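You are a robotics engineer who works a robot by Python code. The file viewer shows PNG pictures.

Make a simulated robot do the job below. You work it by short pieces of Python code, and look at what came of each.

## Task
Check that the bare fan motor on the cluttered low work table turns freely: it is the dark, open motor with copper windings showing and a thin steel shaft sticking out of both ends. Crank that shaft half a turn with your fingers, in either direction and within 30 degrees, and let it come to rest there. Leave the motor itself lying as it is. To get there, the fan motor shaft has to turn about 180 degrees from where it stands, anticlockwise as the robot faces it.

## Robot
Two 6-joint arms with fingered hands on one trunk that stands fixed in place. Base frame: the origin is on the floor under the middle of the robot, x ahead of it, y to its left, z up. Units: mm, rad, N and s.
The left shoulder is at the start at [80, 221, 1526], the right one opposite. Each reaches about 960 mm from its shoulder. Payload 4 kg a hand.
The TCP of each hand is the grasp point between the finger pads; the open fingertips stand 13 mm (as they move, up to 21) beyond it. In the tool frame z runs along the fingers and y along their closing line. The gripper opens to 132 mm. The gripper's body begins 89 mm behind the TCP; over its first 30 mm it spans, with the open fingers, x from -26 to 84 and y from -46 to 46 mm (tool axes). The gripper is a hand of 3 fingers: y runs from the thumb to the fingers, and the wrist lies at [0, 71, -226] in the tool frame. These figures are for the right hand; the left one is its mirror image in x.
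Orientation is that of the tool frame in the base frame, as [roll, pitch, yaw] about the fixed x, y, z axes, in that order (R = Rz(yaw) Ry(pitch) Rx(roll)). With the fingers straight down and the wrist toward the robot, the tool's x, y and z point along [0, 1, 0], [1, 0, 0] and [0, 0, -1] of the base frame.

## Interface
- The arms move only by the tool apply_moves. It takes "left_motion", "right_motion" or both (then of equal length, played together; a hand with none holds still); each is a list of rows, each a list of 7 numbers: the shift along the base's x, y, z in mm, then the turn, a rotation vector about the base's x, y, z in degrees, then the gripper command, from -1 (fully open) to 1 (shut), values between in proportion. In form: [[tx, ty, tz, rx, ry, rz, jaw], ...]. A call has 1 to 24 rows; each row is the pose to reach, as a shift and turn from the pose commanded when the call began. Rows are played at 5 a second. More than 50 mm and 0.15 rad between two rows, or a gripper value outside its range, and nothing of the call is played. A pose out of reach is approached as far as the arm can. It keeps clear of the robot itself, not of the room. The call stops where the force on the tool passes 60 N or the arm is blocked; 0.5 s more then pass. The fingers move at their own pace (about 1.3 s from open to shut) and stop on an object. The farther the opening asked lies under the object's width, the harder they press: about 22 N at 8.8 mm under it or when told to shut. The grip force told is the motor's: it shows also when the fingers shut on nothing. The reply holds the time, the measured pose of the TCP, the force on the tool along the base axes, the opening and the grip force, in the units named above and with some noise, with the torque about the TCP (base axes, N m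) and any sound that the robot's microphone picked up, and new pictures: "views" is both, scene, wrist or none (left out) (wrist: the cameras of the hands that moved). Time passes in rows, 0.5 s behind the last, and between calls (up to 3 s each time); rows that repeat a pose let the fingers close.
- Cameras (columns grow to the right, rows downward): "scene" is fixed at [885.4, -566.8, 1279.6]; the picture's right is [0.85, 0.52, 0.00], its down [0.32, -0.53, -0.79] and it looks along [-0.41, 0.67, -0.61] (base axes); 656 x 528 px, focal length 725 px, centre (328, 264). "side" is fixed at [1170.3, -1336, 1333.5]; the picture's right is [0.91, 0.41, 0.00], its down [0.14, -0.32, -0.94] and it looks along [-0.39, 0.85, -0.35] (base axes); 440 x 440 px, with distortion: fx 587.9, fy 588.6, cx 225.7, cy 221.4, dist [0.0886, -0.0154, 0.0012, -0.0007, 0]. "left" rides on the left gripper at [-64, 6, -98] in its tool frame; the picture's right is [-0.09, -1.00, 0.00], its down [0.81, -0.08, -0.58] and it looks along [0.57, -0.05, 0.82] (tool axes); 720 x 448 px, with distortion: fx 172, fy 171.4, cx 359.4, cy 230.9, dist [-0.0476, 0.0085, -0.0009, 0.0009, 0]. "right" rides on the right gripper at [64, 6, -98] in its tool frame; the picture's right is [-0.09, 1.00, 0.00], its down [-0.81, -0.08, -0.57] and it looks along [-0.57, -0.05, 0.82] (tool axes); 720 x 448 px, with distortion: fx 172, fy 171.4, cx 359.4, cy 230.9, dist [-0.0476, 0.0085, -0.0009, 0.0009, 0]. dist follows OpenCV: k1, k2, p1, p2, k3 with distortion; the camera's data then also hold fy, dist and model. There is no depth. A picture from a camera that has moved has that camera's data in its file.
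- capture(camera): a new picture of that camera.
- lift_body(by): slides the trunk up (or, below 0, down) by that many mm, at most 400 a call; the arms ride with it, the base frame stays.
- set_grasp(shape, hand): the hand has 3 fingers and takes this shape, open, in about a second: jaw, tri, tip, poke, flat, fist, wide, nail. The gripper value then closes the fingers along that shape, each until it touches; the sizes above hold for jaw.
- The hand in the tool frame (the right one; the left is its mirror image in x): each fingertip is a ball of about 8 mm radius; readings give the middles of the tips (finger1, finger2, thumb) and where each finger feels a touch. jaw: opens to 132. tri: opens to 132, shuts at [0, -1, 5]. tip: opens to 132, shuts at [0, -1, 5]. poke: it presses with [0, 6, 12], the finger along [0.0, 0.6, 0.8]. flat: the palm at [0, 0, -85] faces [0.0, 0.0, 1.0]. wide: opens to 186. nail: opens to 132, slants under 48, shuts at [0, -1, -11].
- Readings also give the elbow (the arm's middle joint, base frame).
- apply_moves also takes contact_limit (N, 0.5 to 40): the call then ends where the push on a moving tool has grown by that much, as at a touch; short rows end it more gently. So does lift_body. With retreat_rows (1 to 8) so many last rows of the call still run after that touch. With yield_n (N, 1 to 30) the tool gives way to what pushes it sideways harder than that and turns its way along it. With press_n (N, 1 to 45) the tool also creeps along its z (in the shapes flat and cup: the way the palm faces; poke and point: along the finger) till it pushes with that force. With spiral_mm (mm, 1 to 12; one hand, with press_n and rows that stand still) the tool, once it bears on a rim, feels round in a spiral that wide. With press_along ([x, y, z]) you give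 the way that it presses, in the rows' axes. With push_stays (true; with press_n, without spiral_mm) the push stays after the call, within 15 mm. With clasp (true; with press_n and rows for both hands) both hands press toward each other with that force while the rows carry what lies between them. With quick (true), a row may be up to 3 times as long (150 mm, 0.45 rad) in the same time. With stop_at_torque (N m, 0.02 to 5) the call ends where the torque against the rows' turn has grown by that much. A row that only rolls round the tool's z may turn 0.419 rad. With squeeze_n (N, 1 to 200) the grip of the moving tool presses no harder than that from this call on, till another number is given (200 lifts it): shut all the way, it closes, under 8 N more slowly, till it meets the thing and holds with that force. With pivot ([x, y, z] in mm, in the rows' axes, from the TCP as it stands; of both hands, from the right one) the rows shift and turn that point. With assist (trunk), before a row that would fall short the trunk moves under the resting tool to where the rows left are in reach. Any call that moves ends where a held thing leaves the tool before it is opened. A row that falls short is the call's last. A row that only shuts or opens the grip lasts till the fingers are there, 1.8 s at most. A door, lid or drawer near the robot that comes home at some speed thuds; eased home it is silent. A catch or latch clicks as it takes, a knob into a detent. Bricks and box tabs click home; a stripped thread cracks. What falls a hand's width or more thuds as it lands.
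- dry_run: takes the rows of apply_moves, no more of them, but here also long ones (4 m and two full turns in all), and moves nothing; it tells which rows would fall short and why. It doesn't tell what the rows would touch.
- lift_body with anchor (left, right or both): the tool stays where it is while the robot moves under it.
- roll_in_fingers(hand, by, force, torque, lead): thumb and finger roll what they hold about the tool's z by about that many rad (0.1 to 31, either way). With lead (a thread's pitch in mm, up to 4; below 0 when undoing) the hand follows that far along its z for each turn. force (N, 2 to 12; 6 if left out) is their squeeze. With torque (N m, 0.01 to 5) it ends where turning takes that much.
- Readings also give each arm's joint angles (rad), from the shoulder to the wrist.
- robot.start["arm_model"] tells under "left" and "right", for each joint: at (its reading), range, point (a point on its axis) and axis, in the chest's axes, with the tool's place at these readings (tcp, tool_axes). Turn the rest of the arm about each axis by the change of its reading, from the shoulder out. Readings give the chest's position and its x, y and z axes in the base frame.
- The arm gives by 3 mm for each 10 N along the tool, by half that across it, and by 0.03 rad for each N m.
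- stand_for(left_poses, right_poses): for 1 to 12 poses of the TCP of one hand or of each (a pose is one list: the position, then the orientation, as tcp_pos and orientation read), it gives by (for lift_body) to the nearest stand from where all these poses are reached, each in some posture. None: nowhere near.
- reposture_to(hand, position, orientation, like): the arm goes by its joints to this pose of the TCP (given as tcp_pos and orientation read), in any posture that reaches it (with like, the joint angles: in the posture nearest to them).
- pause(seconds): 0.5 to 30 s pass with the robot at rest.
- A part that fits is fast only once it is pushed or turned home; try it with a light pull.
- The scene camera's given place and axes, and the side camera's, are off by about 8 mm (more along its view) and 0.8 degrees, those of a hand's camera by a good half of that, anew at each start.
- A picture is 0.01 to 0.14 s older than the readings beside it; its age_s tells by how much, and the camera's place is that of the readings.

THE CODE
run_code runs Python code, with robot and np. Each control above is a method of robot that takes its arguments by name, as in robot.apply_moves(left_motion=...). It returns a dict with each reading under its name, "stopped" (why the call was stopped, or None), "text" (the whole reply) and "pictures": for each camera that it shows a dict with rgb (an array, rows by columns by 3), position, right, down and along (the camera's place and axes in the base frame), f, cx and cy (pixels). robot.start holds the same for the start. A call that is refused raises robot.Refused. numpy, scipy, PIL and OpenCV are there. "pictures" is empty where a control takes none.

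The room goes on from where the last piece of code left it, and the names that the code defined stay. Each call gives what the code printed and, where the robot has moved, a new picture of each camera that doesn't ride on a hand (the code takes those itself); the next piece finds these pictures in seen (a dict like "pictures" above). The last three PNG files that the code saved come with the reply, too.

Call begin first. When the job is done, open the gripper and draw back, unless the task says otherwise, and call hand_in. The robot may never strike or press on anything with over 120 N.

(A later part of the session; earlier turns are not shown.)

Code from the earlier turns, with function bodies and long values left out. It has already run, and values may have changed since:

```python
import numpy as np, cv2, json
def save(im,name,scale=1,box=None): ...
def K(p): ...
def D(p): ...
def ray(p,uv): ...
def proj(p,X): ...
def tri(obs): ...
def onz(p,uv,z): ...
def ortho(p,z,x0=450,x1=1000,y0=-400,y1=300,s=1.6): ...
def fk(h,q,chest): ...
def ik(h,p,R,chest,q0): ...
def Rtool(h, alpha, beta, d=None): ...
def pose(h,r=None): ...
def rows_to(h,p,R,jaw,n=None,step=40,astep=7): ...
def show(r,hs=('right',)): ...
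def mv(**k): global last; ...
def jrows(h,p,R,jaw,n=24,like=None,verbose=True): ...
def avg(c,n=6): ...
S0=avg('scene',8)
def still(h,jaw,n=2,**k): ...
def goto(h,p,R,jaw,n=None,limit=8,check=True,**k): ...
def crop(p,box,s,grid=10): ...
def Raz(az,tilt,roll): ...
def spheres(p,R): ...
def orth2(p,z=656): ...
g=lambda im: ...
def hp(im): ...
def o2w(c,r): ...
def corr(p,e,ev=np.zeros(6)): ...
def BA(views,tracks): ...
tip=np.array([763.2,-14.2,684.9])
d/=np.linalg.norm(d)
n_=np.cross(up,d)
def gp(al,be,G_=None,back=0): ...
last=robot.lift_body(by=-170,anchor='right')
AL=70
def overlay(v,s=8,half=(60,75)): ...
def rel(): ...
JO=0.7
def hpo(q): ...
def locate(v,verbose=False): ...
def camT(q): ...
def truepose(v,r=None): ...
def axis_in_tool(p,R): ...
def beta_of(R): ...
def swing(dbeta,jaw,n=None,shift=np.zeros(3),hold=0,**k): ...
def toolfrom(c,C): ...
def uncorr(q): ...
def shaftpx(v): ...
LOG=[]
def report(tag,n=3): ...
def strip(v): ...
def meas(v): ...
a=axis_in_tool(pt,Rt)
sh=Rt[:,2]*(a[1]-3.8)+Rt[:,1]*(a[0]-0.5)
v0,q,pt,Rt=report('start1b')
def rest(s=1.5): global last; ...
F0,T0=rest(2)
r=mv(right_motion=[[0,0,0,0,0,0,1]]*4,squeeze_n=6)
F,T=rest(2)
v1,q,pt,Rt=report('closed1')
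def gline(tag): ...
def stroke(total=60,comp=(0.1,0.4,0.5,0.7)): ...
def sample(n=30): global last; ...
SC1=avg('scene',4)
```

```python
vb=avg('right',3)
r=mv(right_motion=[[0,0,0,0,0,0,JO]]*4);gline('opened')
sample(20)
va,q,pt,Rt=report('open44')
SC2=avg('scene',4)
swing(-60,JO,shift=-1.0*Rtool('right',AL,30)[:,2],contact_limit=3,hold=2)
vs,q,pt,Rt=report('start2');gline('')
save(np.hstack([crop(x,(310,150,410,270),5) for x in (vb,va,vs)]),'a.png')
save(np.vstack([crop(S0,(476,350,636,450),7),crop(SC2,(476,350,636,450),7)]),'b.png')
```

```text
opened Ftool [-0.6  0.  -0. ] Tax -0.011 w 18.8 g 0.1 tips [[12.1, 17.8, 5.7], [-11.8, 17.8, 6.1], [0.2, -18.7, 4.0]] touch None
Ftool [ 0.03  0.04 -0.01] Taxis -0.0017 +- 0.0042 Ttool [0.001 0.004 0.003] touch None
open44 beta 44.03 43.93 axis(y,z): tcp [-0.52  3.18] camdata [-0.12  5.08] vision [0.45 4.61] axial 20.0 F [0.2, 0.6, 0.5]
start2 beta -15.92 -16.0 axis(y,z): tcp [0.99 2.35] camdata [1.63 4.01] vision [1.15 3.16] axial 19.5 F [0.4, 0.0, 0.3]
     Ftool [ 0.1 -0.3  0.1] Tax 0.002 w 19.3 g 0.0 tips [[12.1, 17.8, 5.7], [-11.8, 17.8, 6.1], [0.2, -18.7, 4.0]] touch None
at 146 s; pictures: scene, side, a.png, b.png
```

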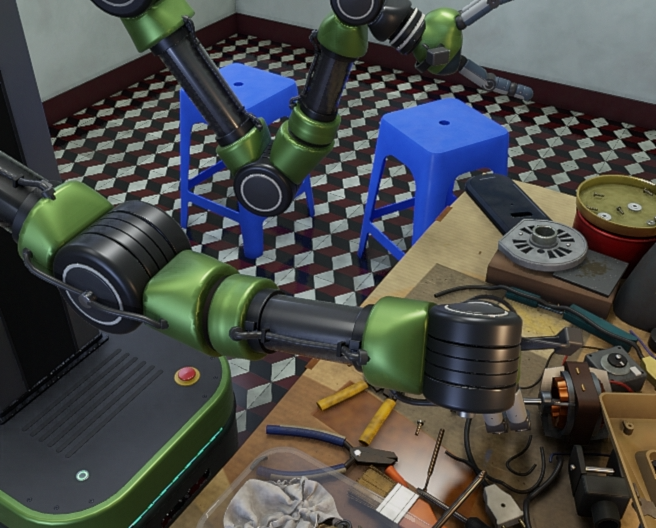

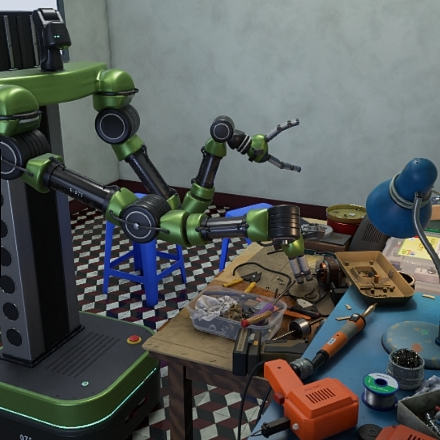

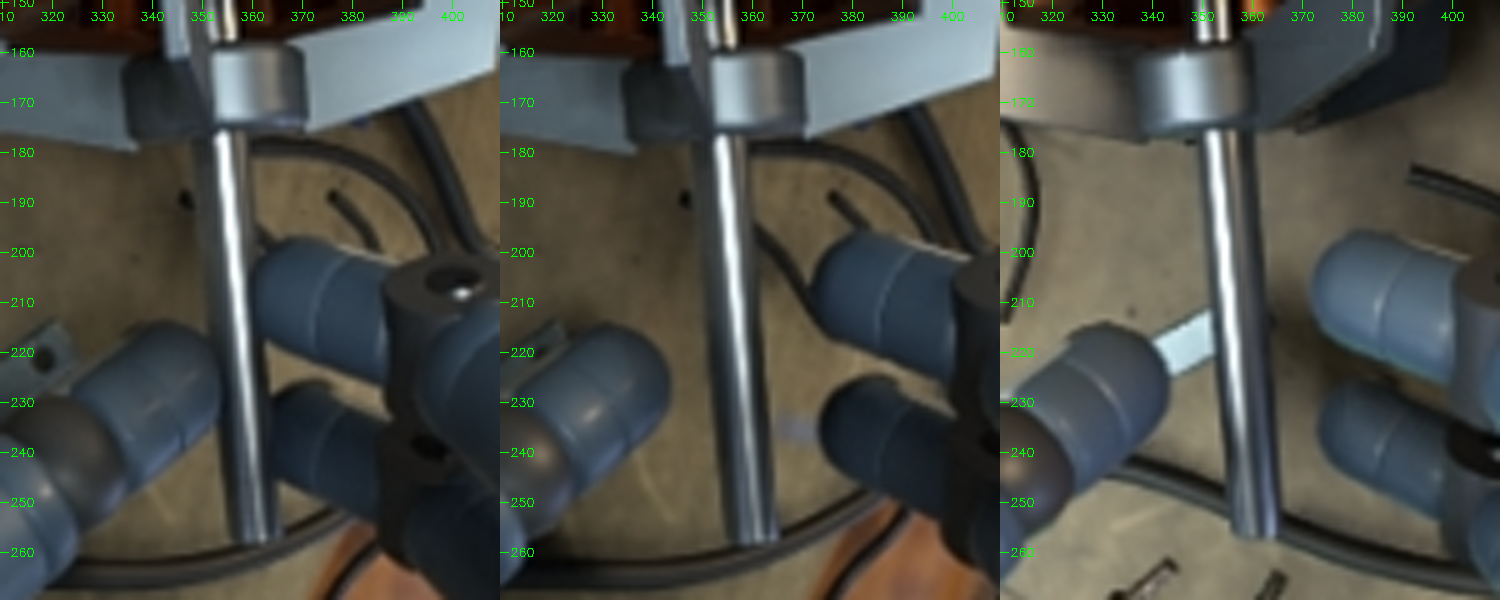

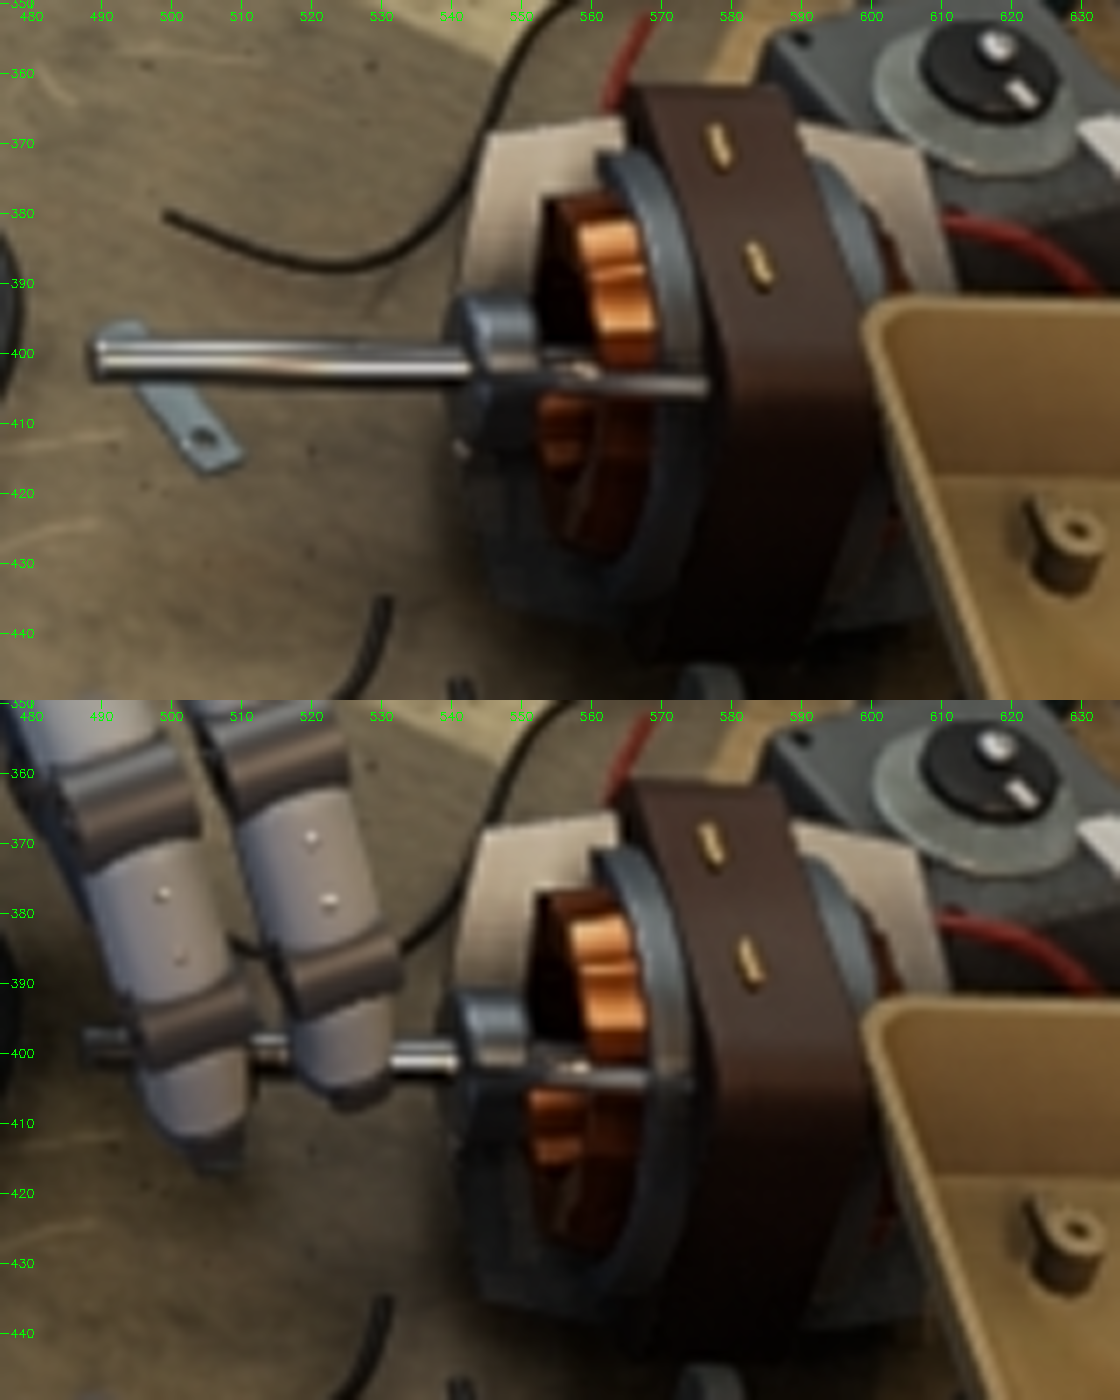

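```python
for i,l in enumerate(LOG): print(i,l[0],beta_of(l[4]),end='; ')
print()
# do the windings turn with the shaft? compare same hand angle, shaft at 0 and at 15 / 45 degrees
def find(tag,b): return [l for l in LOG if l[0]==tag and abs(beta_of(l[4])-b)<1.5][0][1]
save(np.vstack([np.hstack([crop(find(t,b),(300,95,410,180),6) for t in ('back','turn')]) for b in (-1,29)]),'b.png')
tip0=tip.copy();tip=tip+1.8*n_-1.0*d;G=tip+22*d
r=mv(right_motion=[[0,0,0,0,0,0,1]]*4,squeeze_n=6);gline('closed')
sample(6);report('closed2')
stroke(comp=(0.4,0.5,0.4,0.4))
sample(10)
```

```text
0 44 44.02; 1 back 29.2; 2 back 14.07; 3 back -1.0; 4 back -16.14; 5 fwd -6.37; 6 fwd 3.95; 7 fwd 14.18; 8 fwd 24.16; 9 fwd 34.06; 10 fwd 43.91; 11 start1 -16.07; 12 start1b -15.97; 13 closed1 -15.99; 14 turn -1.07; 15 turn 14.0; 16 turn 29.02; 17 turn 44.02; 18 open44 43.93; 19 start2 -16.0; 
    closed Ftool [-0.1  0.8 -0.3] Tax 0.002 w 3.1 g 6.2 tips [[12.2, 10.0, 4.9], [-11.6, 9.1, 4.9], [-0.1, -9.5, 3.8]] touch [[10.1, 3.7, 5.9], [-9.3, 3.7, 1.5], [-0.9, -4.8, 3.8]]
Ftool [-0.27  0.7  -0.35] Taxis 0.0069 +- 0.0075 Ttool [-0.016  0.002  0.016] touch [[10.88, 4.27, 5.98], [-10.2, 3.5, 1.85], [0.02, -4.13, 3.03]]
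closed2 beta -15.92 -15.99 axis(y,z): tcp [-0.56  3.6 ] camdata [0.2  2.34] vision [-0.67  2.91] axial 20.7 F [-0.3, -0.3, -0.2]
turn beta -1.11 -1.19 axis(y,z): tcp [-0.93  3.22] camdata [-0.49  2.55] vision [-0.15  2.94] axial 20.8 F [-0.1, -0.5, 0.1]
     Ftool [-1.1  1.1 -0.3] Tax 0.014 w 3.1 g 5.9 tips [[12.2, 10.0, 4.9], [-11.6, 9.1, 4.9], [-0.1, -9.5, 3.8]] touch [[11.2, 4.9, 6.6], [-10.8, 4.0, 2.3], [-0.6, -2.6, 4.2]]
turn beta 13.83 13.79 axis(y,z): tcp [0.24 3.58] camdata [0.53 3.37] vision [0.32 3.03] axial 20.6 F [0.1, -0.5, -0.2]
     Ftool [-0.5 -0.1 -0.1] Tax -0.031 w 3.1 g 5.8 tips [[12.2, 10.0, 4.9], [-11.6, 9.1, 4.9], [-0.1, -9.5, 3.8]] touch [[11.1, 3.8, 6.7], [-9.7, 3.3, 2.2], [0.2, -3.9, 2.9]]
turn beta 29.09 28.95 axis(y,z): tcp [-1.03  3.05] camdata [0.26 2.98] vision [0.21 3.04] axial 20.7 F [-0.4, 0.2, -0.7]
     Ftool [-0.7  0.4 -0.2] Tax -0.006 w 2.8 g 6.2 tips [[12.2, 10.0, 4.9], [-11.6, 9.1, 4.9], [-0.1, -9.5, 3.8]] touch [[10.6, 4.3, 6.9], [-10.3, 3.3, 2.3], [-0.3, -3.7, 4.0]]
turn beta 44.0 44.01 axis(y,z): tcp [0.35 3.77] camdata [0.86 2.49] vision [0.79 3.04] axial 20.9 F [-2.1, -1.3, 1.1]
     Ftool [-0.5  0.8 -0.1] Tax 0.026 w 2.2 g 5.5 tips [[12.4, 10.8, 5.5], [-11.6, 9.1, 4.9], [-0.1, -9.5, 3.8]] touch [[11.3, 4.8, 7.1], [-9.2, 4.2, 2.2], [-0.4, -2.5, 4.5]]
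Ftool [-1.92  0.88 -2.33] Taxis 0.0023 +- 0.006 Ttool [-0.019  0.016  0.035] touch [[10.88, 4.92, 6.99], [-10.18, 3.73, 2.03], [-0.06, -2.99, 3.93]]
at 165 s; pictures: scene, side, b.png, a.png
```

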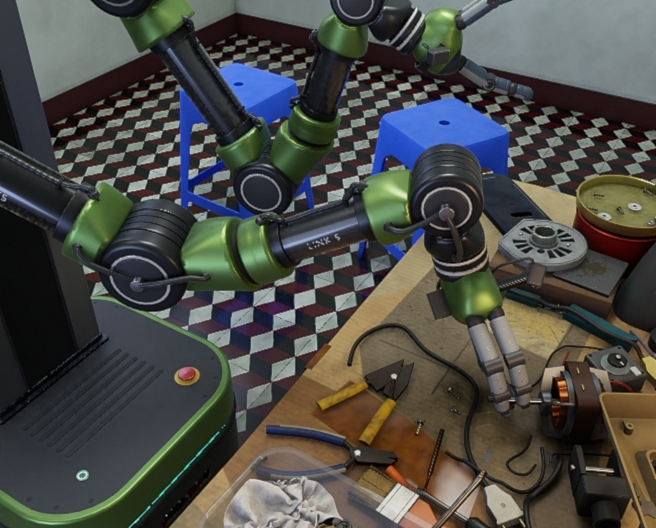

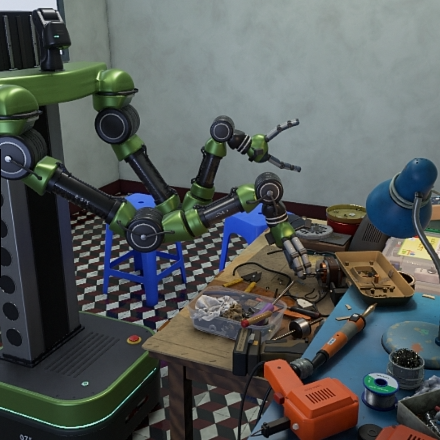

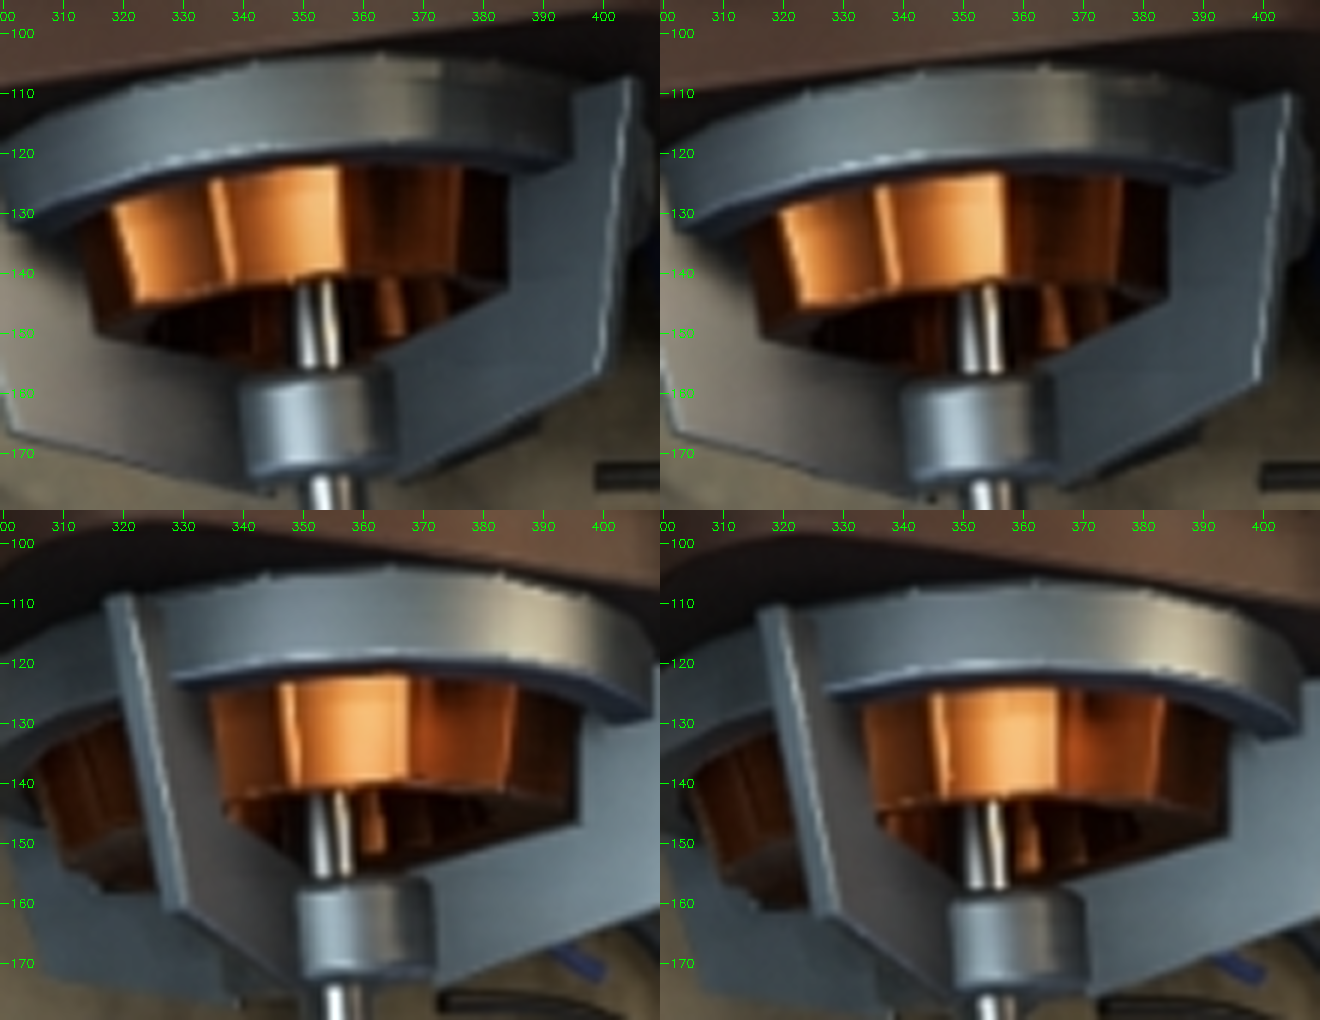

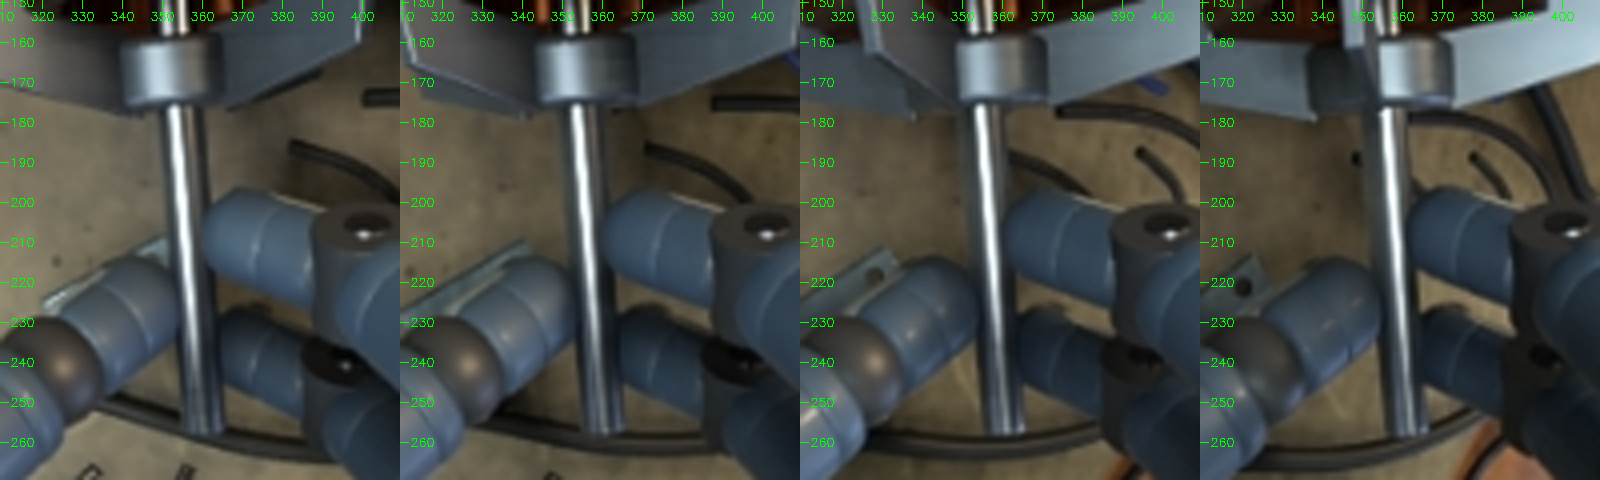

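```python
def meanF(s=2):
    global last
    last=robot.pause(seconds=s);return np.array(last['right_mean force'])
def relax(maxit=4,tol=0.7):
    for i in range(maxit):
        F=meanF();p,R=pose('right');print('F',F,'tool',(R.T@F).round(2))
        Fp=F-d*(F@d)*0.5
        if np.linalg.norm(F-d*(F@d))<tol: break
        s=np.clip(0.2*Fp,-0.6,0.6)
        mv(right_motion=[[*map(float,s),0,0,0,1]]*2,squeeze_n=6)
relax();gline('')
```

```text
F [-2.31 -1.25  2.15] tool [-1.92  1.46 -2.39]
F [-0.8  -1.16  0.5 ] tool [-1.21  0.79 -0.37]
F [-1.24  0.32  0.08] tool [-0.63 -0.58 -0.95]
F [-0.61 -0.56 -0.05] tool [-0.81  0.1  -0.12]
     Ftool [-0.8  0.1 -0.1] Tax -0.003 w 3.1 g 6.3 tips [[12.2, 10.4, 6.7], [-11.6, 7.2, 5.1], [0.3, -11.0, 4.1]] touch [[10.9, 4.8, 7.9], [-10.4, 2.5, 1.8], [-0.6, -4.1, 3.9]]
at 174 s; pictures: scene, side
```

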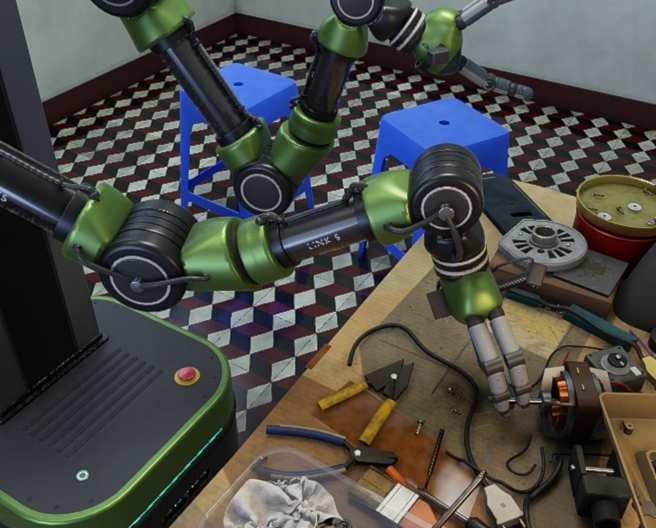

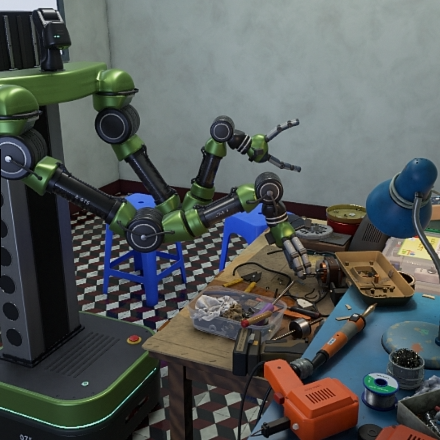

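```python
sample(8)
vb=avg('right',3)
r=mv(right_motion=[[0,0,0,0,0,0,JO]]*4);gline('opened')
va,q,pt,Rt=report('open44')
SC3=avg('scene',4)
swing(-60,JO,shift=-1.0*Rtool('right',AL,30)[:,2],contact_limit=3,hold=2)
vs,q,pt,Rt=report('start3');gline('')
save(np.hstack([crop(x,(310,150,410,270),5) for x in (vb,va,vs)]),'a.png')
save(np.vstack([crop(S0,(476,350,636,450),7),crop(SC3,(476,350,636,450),7)]),'b.png')
```

```text
Ftool [-0.94  0.08 -0.19] Taxis 0.0052 +- 0.0053 Ttool [-0.017  0.009  0.029] touch [[11.25, 4.16, 7.38], [-9.85, 2.99, 1.91], [0.01, -3.9, 4.15]]
    opened Ftool [-0.1 -0.1  0. ] Tax 0.009 w 18.6 g 0.0 tips [[11.2, 18.4, 5.8], [-12.5, 18.0, 5.9], [-0.4, -19.0, 2.7]] touch None
open44 beta 44.04 43.97 axis(y,z): tcp [0.32 3.44] camdata [0.94 2.45] vision [0.09 3.01] axial 21.1 F [-0.3, -0.2, -0.1]
start3 beta -16.0 -16.12 axis(y,z): tcp [-0.32  3.42] camdata [-0.55  3.84] vision [-0.64  3.26] axial 21.0 F [0.3, -0.1, 0.4]
     Ftool [ 0.3 -0.   0.1] Tax 0.022 w 18.6 g 0.1 tips [[11.2, 18.4, 5.8], [-12.5, 18.0, 5.9], [-0.4, -19.0, 2.7]] touch None
at 183 s; pictures: scene, side, a.png, b.png
```

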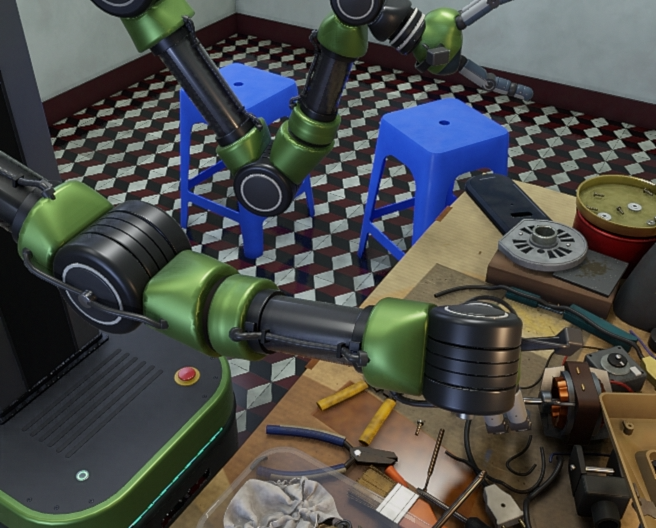

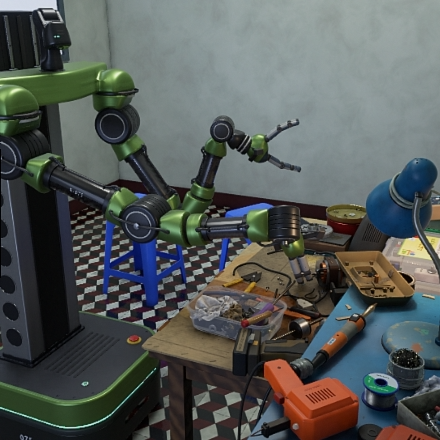

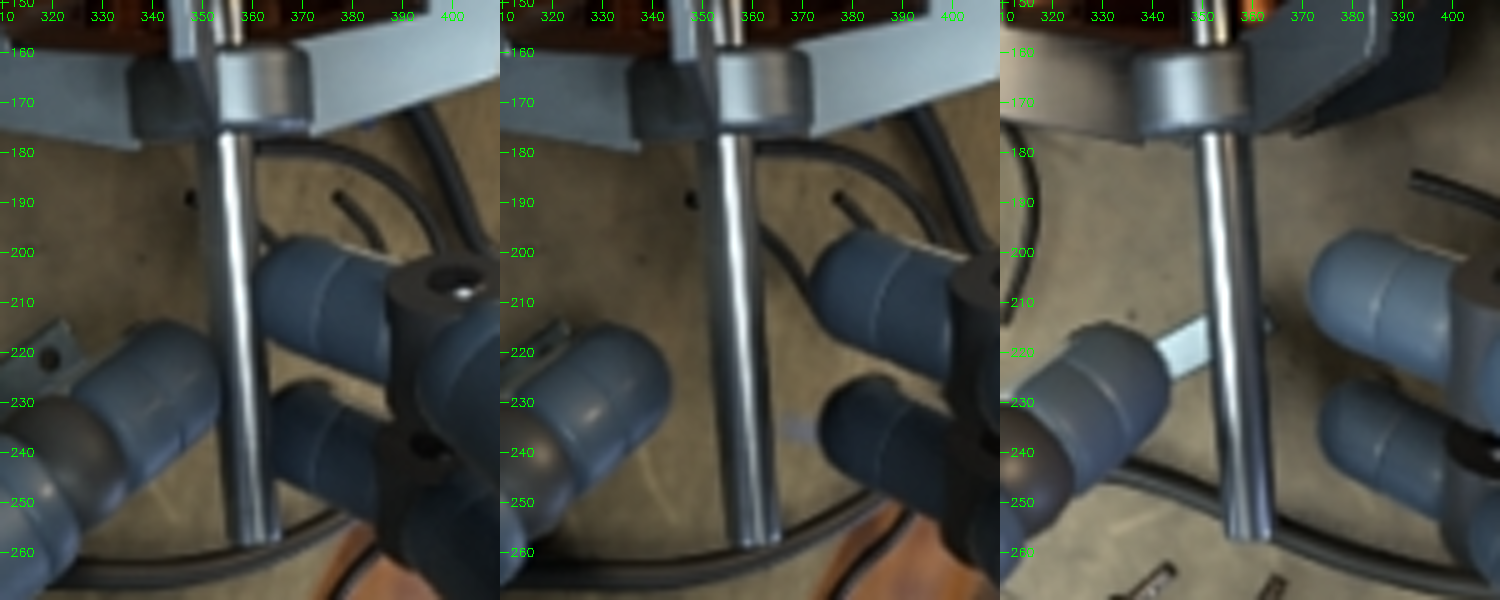

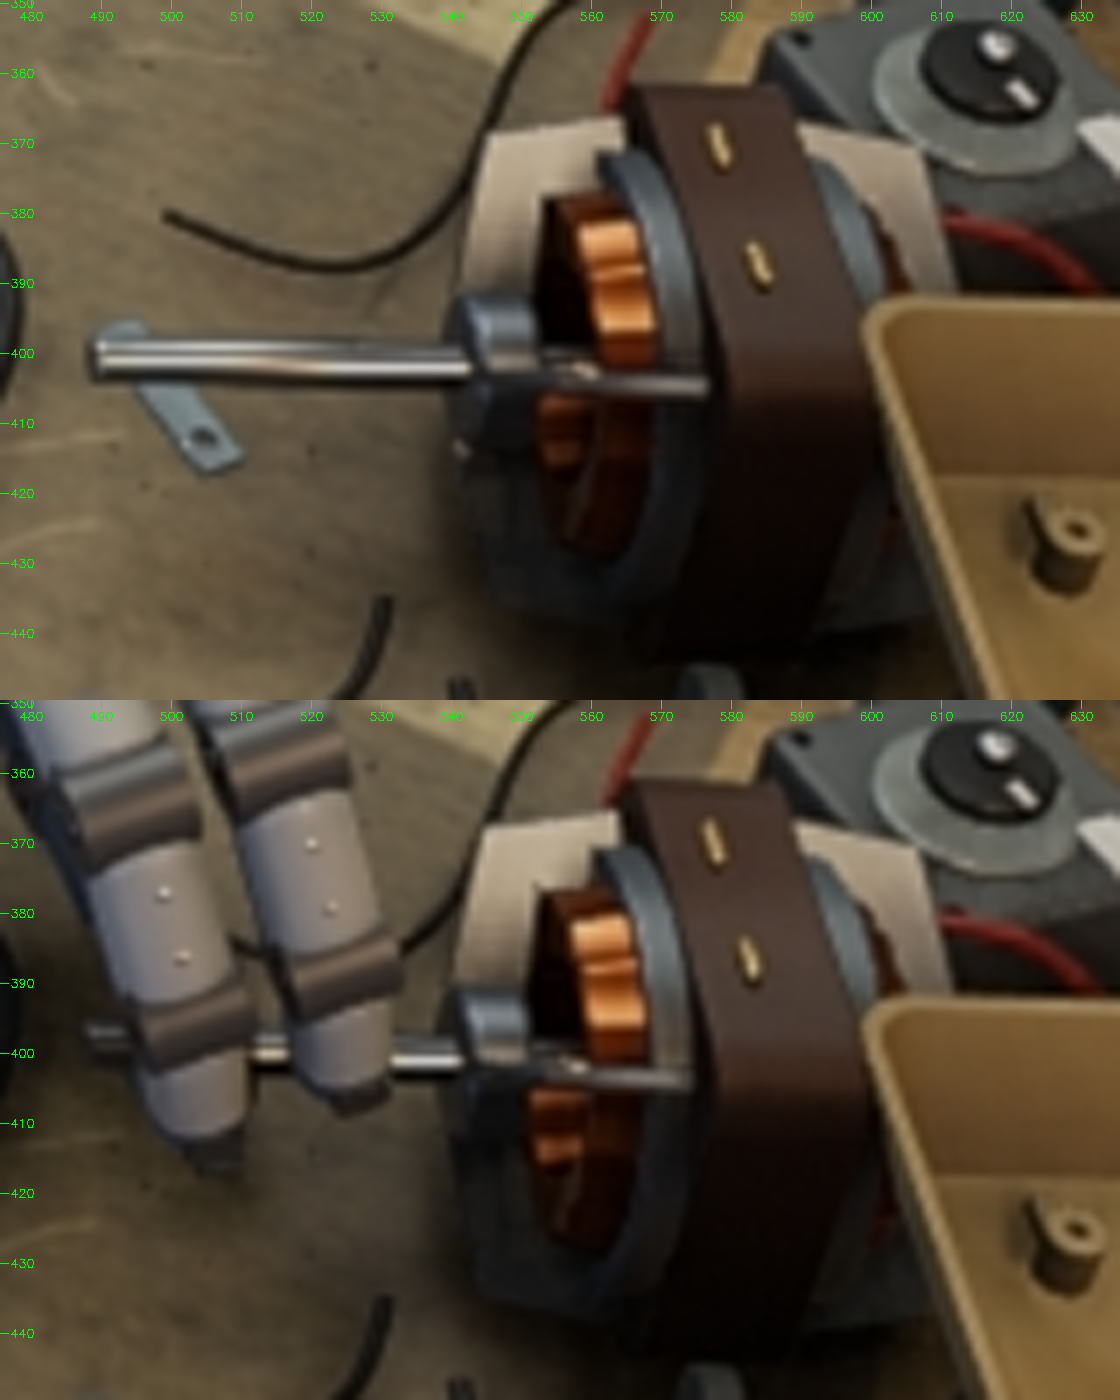

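```python
p,R=pose('right')
swing(-1,JO,n=2,shift=-0.5*R[:,1]-0.3*R[:,2],hold=2)
report('start3b')
r=mv(right_motion=[[0,0,0,0,0,0,1]]*4,squeeze_n=6);gline('closed')
sample(8);_,_,_,Rs=report('closed3');b0=beta_of(Rs)
ims=[]
for c in (0.3,0.3,0.2,0.1):
    p,R=pose('right')
    swing(15.5,1,n=6,shift=R[:,2]*c,hold=4,stop_at_torque=0.02,squeeze_n=6)
    v,q,pt,Rt=report('turn3');gline('');ims.append(crop(v,(310,150,410,270),4))
save(np.hstack(ims),'a.png');print('stroke',beta_of(Rt)-b0)
```

```text
start3b beta -16.95 -17.01 axis(y,z): tcp [0.06 2.87] camdata [0.13 2.98] vision [-0.34  2.6 ] axial 20.8 F [0.3, 0.1, 0.0]
    closed Ftool [ 0.2  0.4 -0.1] Tax -0.034 w 3.1 g 6.4 tips [[12.6, 10.2, 5.9], [-12.4, 8.1, 5.0], [0.0, -11.7, 3.3]] touch [[10.9, 3.0, 6.3], [-10.1, 2.6, 1.8], [0.4, -4.3, 2.2]]
Ftool [ 1.24 -0.37  0.37] Taxis 0.0149 +- 0.0064 Ttool [-0.023  0.02   0.023] touch [[11.06, 3.9, 5.86], [-10.02, 2.91, 1.84], [-0.11, -4.21, 2.84]]
closed3 beta -16.89 -17.0 axis(y,z): tcp [-0.55  4.29] camdata [0.16 3.4 ] vision [-0.31  3.  ] axial 21.0 F [0.6, 1.4, 0.1]
turn3 beta -1.48 -1.52 axis(y,z): tcp [0.84 5.2 ] camdata [-0.09  4.3 ] vision [0.5  4.46] axial 21.1 F [0.9, -0.4, 0.4]
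     Ftool [0.7 0.3 0.5] Tax -0.014 w 3.0 g 6.1 tips [[12.6, 10.2, 5.9], [-12.4, 8.1, 5.0], [0.0, -11.7, 3.3]] touch [[10.6, 4.0, 6.2], [-10.1, 3.3, 1.9], [0.2, -4.7, 2.6]]
t: 194.8
left_tcp_pos: [618.9, 399.9, 920.4]
left_orientation: [1.487, 0.003, 1.926]
left_contact_force: [0.3, -0.8, 0.0]
left_ft_torque: [0.01, -0.04, 0.02]
left_grip_width: 132.1
left_grasp_force: 0.1
left_shape: jaw
left_fingertips: [[-11.3, 73.6, 5.2], [12.0, 74.5, 5.3], [-0.9, -75.3, 4.2]]
left_joint angles: [0.298, 0.44, 0.0, 2.389, -0.045, -1.869, 0.021]
left_elbow: [264.4, 275.6, 660.2]
right_tcp_pos: [779.5, -3.4, 688.7]
right_orientation: [3.132, -0.353, 0.517]
right_contact_force: [-1.0, 0.8, 0.1]
right_ft_torque: [0.05, -0.02, -0.02]
right_grip_width: 3.0
right_grasp_force: 5.9
right_shape: jaw
right_fingertips: [[12.6, 10.2, 5.9], [-12.4, 8.1, 5.0], [0.0, -11.7, 3.3]]
right_touch: [[10.8, 4.1, 6.0], [-10.6, 3.6, 1.8], [-0.3, -4.3, 3.2]]
right_joint angles: [-0.178, 1.018, 0.0, 0.911, 0.78, -1.785, 1.337]
right_elbow: [414.2, -159.7, 817.8]
right joints allow a turn about the tool's z of: [1.571, -1.047]
trunk travel left (down, up): [-237.0, 603.0]
chest position: [4.3, 0.3, 984.4]
chest axes: [[1.0, -0.0001, -0.0035], [0.0001, 1.0, -0.0005], [0.0035, 0.0005, 1.0]]
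stopped in row 3 (right hand): the torque grew by the amount asked; the commanded pose is now the measured one
Traceback (most recent call last):
  File "code33", line 10, in <module>
    swing(15.5,1,n=6,shift=R[:,2]*c,hold=4,stop_at_torque=0.02,squeeze_n=6)
    ~~~~~^^^^^^^^^^^^^^^^^^^^^^^^^^^^^^^^^^^^^^^^^^^^^^^^^^^^^^^^^^^^^^^^^^
  File "code20", line 45, in swing
    if r['stopped']: print(r['text']);raise RuntimeError('stopped')
                                      ^^^^^^^^^^^^^^^^^^^^^^^^^^^^^
RuntimeError: stopped
at 195 s; pictures: scene, side
```

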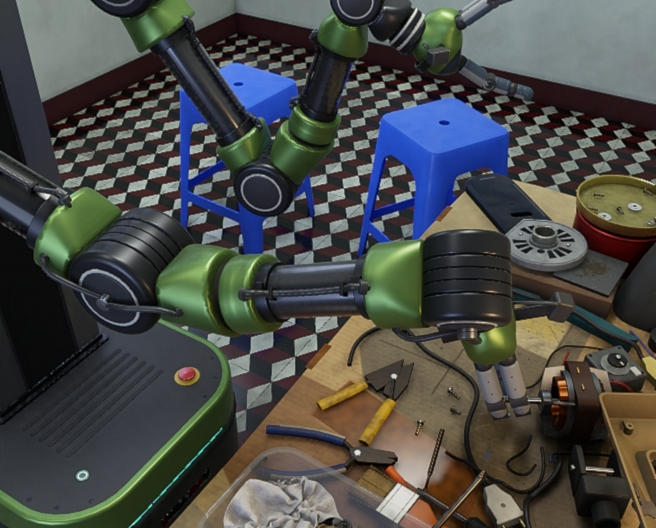

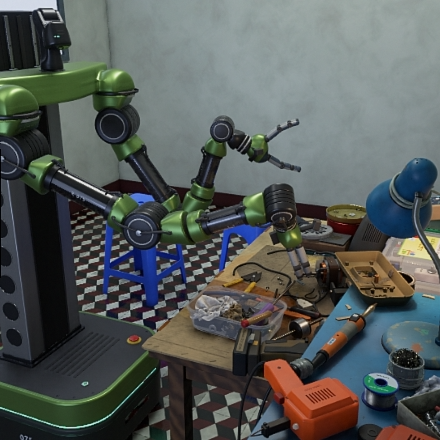

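```python
sample(40);_,_,_,Rt=report('held');print('so far',beta_of(Rt)-b0)
```

```text
Ftool [-0.52  0.08 -0.18] Taxis 0.0016 +- 0.0036 Ttool [-0.01   0.02   0.023] touch [[10.9, 4.01, 6.02], [-9.98, 3.04, 2.02], [0.02, -4.07, 3.08]]
held beta 0.52 0.38 axis(y,z): tcp [-0.61  4.36] camdata [0.39 3.49] vision [0.27 3.34] axial 20.7 F [0.2, 0.0, 0.6]
so far 17.38
at 215 s; pictures: scene, side
```

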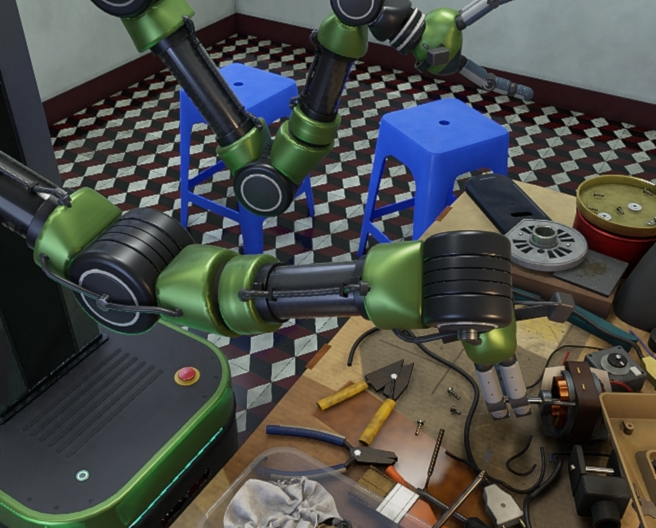

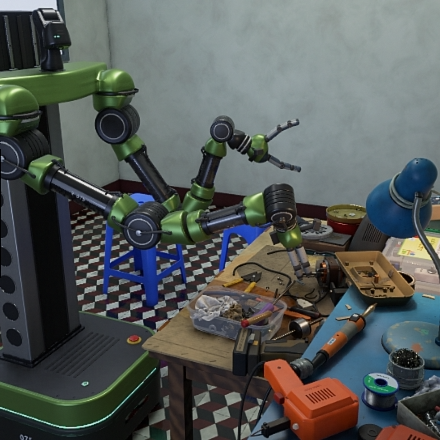

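```python
ims=[]
for tgt,c in ((15,0.3),(30,0.3),(45,0.2)):
    p,R=pose('right')
    try: swing(tgt-beta_of(R),1,n=6,shift=R[:,2]*c,hold=2,stop_at_torque=0.04,squeeze_n=6)
    except RuntimeError: print('STOPPED');break
    v,q,pt,Rt=report('turn3');gline('');ims.append(crop(v,(310,150,410,270),4))
if ims: save(np.hstack(ims),'a.png')
print('stroke',beta_of(Rt)-b0)
sample(10)
```

```text
turn3 beta 14.56 14.58 axis(y,z): tcp [-1.52  4.21] camdata [0.99 3.86] vision [-0.01  3.68] axial 21.1 F [-1.3, -0.8, 0.2]
     Ftool [-0.9  1.1 -0.1] Tax 0.026 w 3.0 g 5.9 tips [[12.6, 10.2, 5.9], [-12.4, 8.1, 5.0], [0.4, -10.6, 3.3]] touch [[11.3, 5.8, 5.5], [-9.5, 4.4, 1.3], [0.1, -3.1, 2.7]]
turn3 beta 30.45 30.39 axis(y,z): tcp [-0.05  4.06] camdata [0.97 3.05] vision [0.4  3.71] axial 21.2 F [-1.0, -0.7, -0.6]
     Ftool [-0.8  0.8 -0.1] Tax 0.024 w 3.3 g 6.3 tips [[12.6, 10.2, 5.9], [-12.4, 8.1, 5.0], [-0.7, -10.7, 4.8]] touch [[10.4, 4.1, 6.3], [-10.4, 2.7, 1.8], [-0.2, -3.9, 2.8]]
turn3 beta 44.54 44.64 axis(y,z): tcp [0.33 2.75] camdata [1.7  2.87] vision [0.62 3.32] axial 21.0 F [-1.0, -0.4, 0.4]
     Ftool [-0.6 -0.   0.2] Tax 0.007 w 3.5 g 5.7 tips [[12.6, 10.2, 5.9], [-12.4, 8.1, 5.0], [-0.7, -10.7, 4.8]] touch [[10.4, 4.4, 6.0], [-10.1, 3.6, 1.0], [0.0, -4.0, 2.8]]
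stroke 61.64
Ftool [-1.08  0.32 -0.11] Taxis -0.0076 +- 0.0091 Ttool [-0.008  0.016  0.04 ] touch [[10.88, 4.01, 5.82], [-10.07, 2.99, 1.0], [0.03, -4.04, 2.93]]
at 229 s; pictures: scene, side, a.png
```

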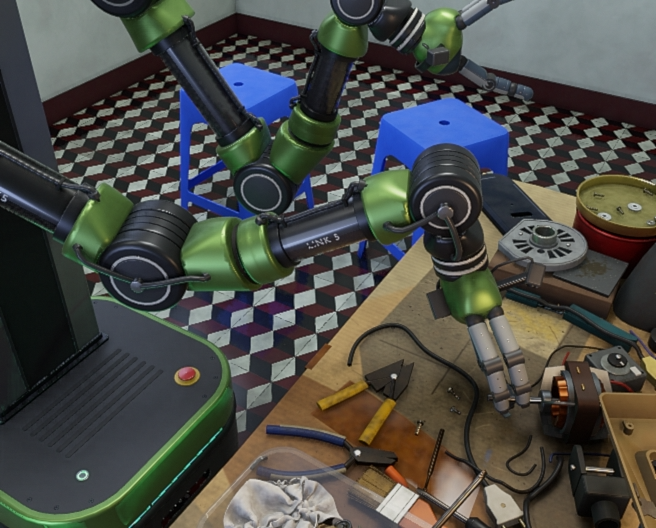

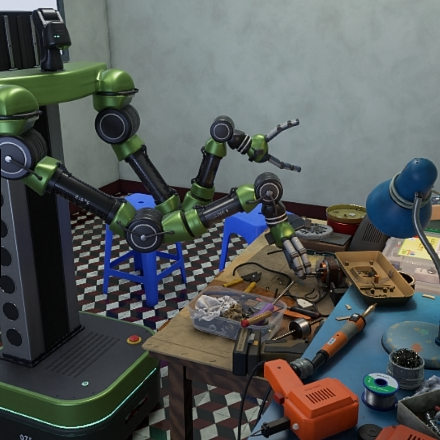

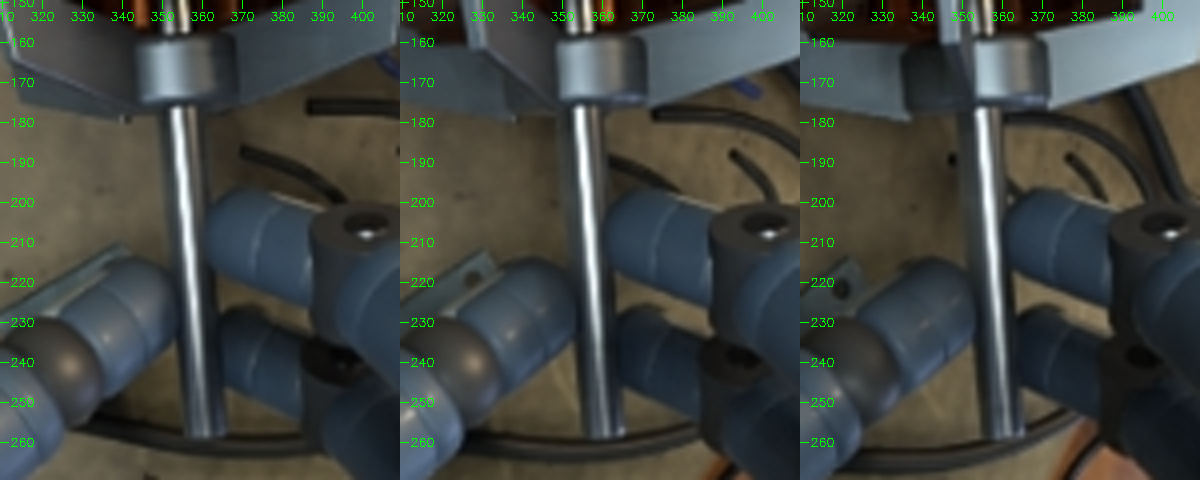

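```python
r=mv(right_motion=[[0,0,0,0,0,0,JO]]*5);gline('opened')
va,q,pt,Rt=report('open45')
p,R=pose('right')
s=-R[:,2]*40
r=mv(right_motion=[[*map(float,s*k/8),0,0,0,JO] for k in range(1,9)],contact_limit=4);show(r)
p,R=pose('right')
goto('right',p+np.array([-15,-5,25]),R,JO)
VE=avg('right',4);save(VE,'a.png',2)
```

```text
opened Ftool [-0.4 -0.1 -0. ] Tax 0.021 w 20.5 g 0.1 tips [[12.6, 17.8, 4.6], [-12.4, 17.9, 4.7], [-0.5, -18.4, 4.1]] touch None
open45 beta 44.67 44.58 axis(y,z): tcp [0.45 2.88] camdata [1.72 3.05] vision [0.72 3.39] axial 21.2 F [0.5, 0.2, 0.9]
t 232.6 stopped None
right [753.6, 15.8, 712.0] [2.329, -0.253, 0.766] F [-0.7, -0.3, -0.5] T [0.02, 0.0, -0.03] w 20.5 g 0.1 [[12.6, 17.8, 4.6], [-12.4, 17.9, 4.7], [-0.5, -18.4, 4.1]] [-0.473, 0.864, 0.0, 1.255, -0.038, -1.84, 1.276]
t 234.2 stopped None
right [737.0, 11.1, 738.4] [2.329, -0.253, 0.766] F [0.2, 0.0, 0.4] T [0.0, -0.05, -0.02] w 20.5 g 0.0 [[12.6, 17.8, 4.6], [-12.4, 17.9, 4.7], [-0.5, -18.4, 4.1]] [-0.476, 0.855, 0.0, 1.354, -0.04, -1.932, 1.276]
at 234 s; pictures: scene, side, a.png
```

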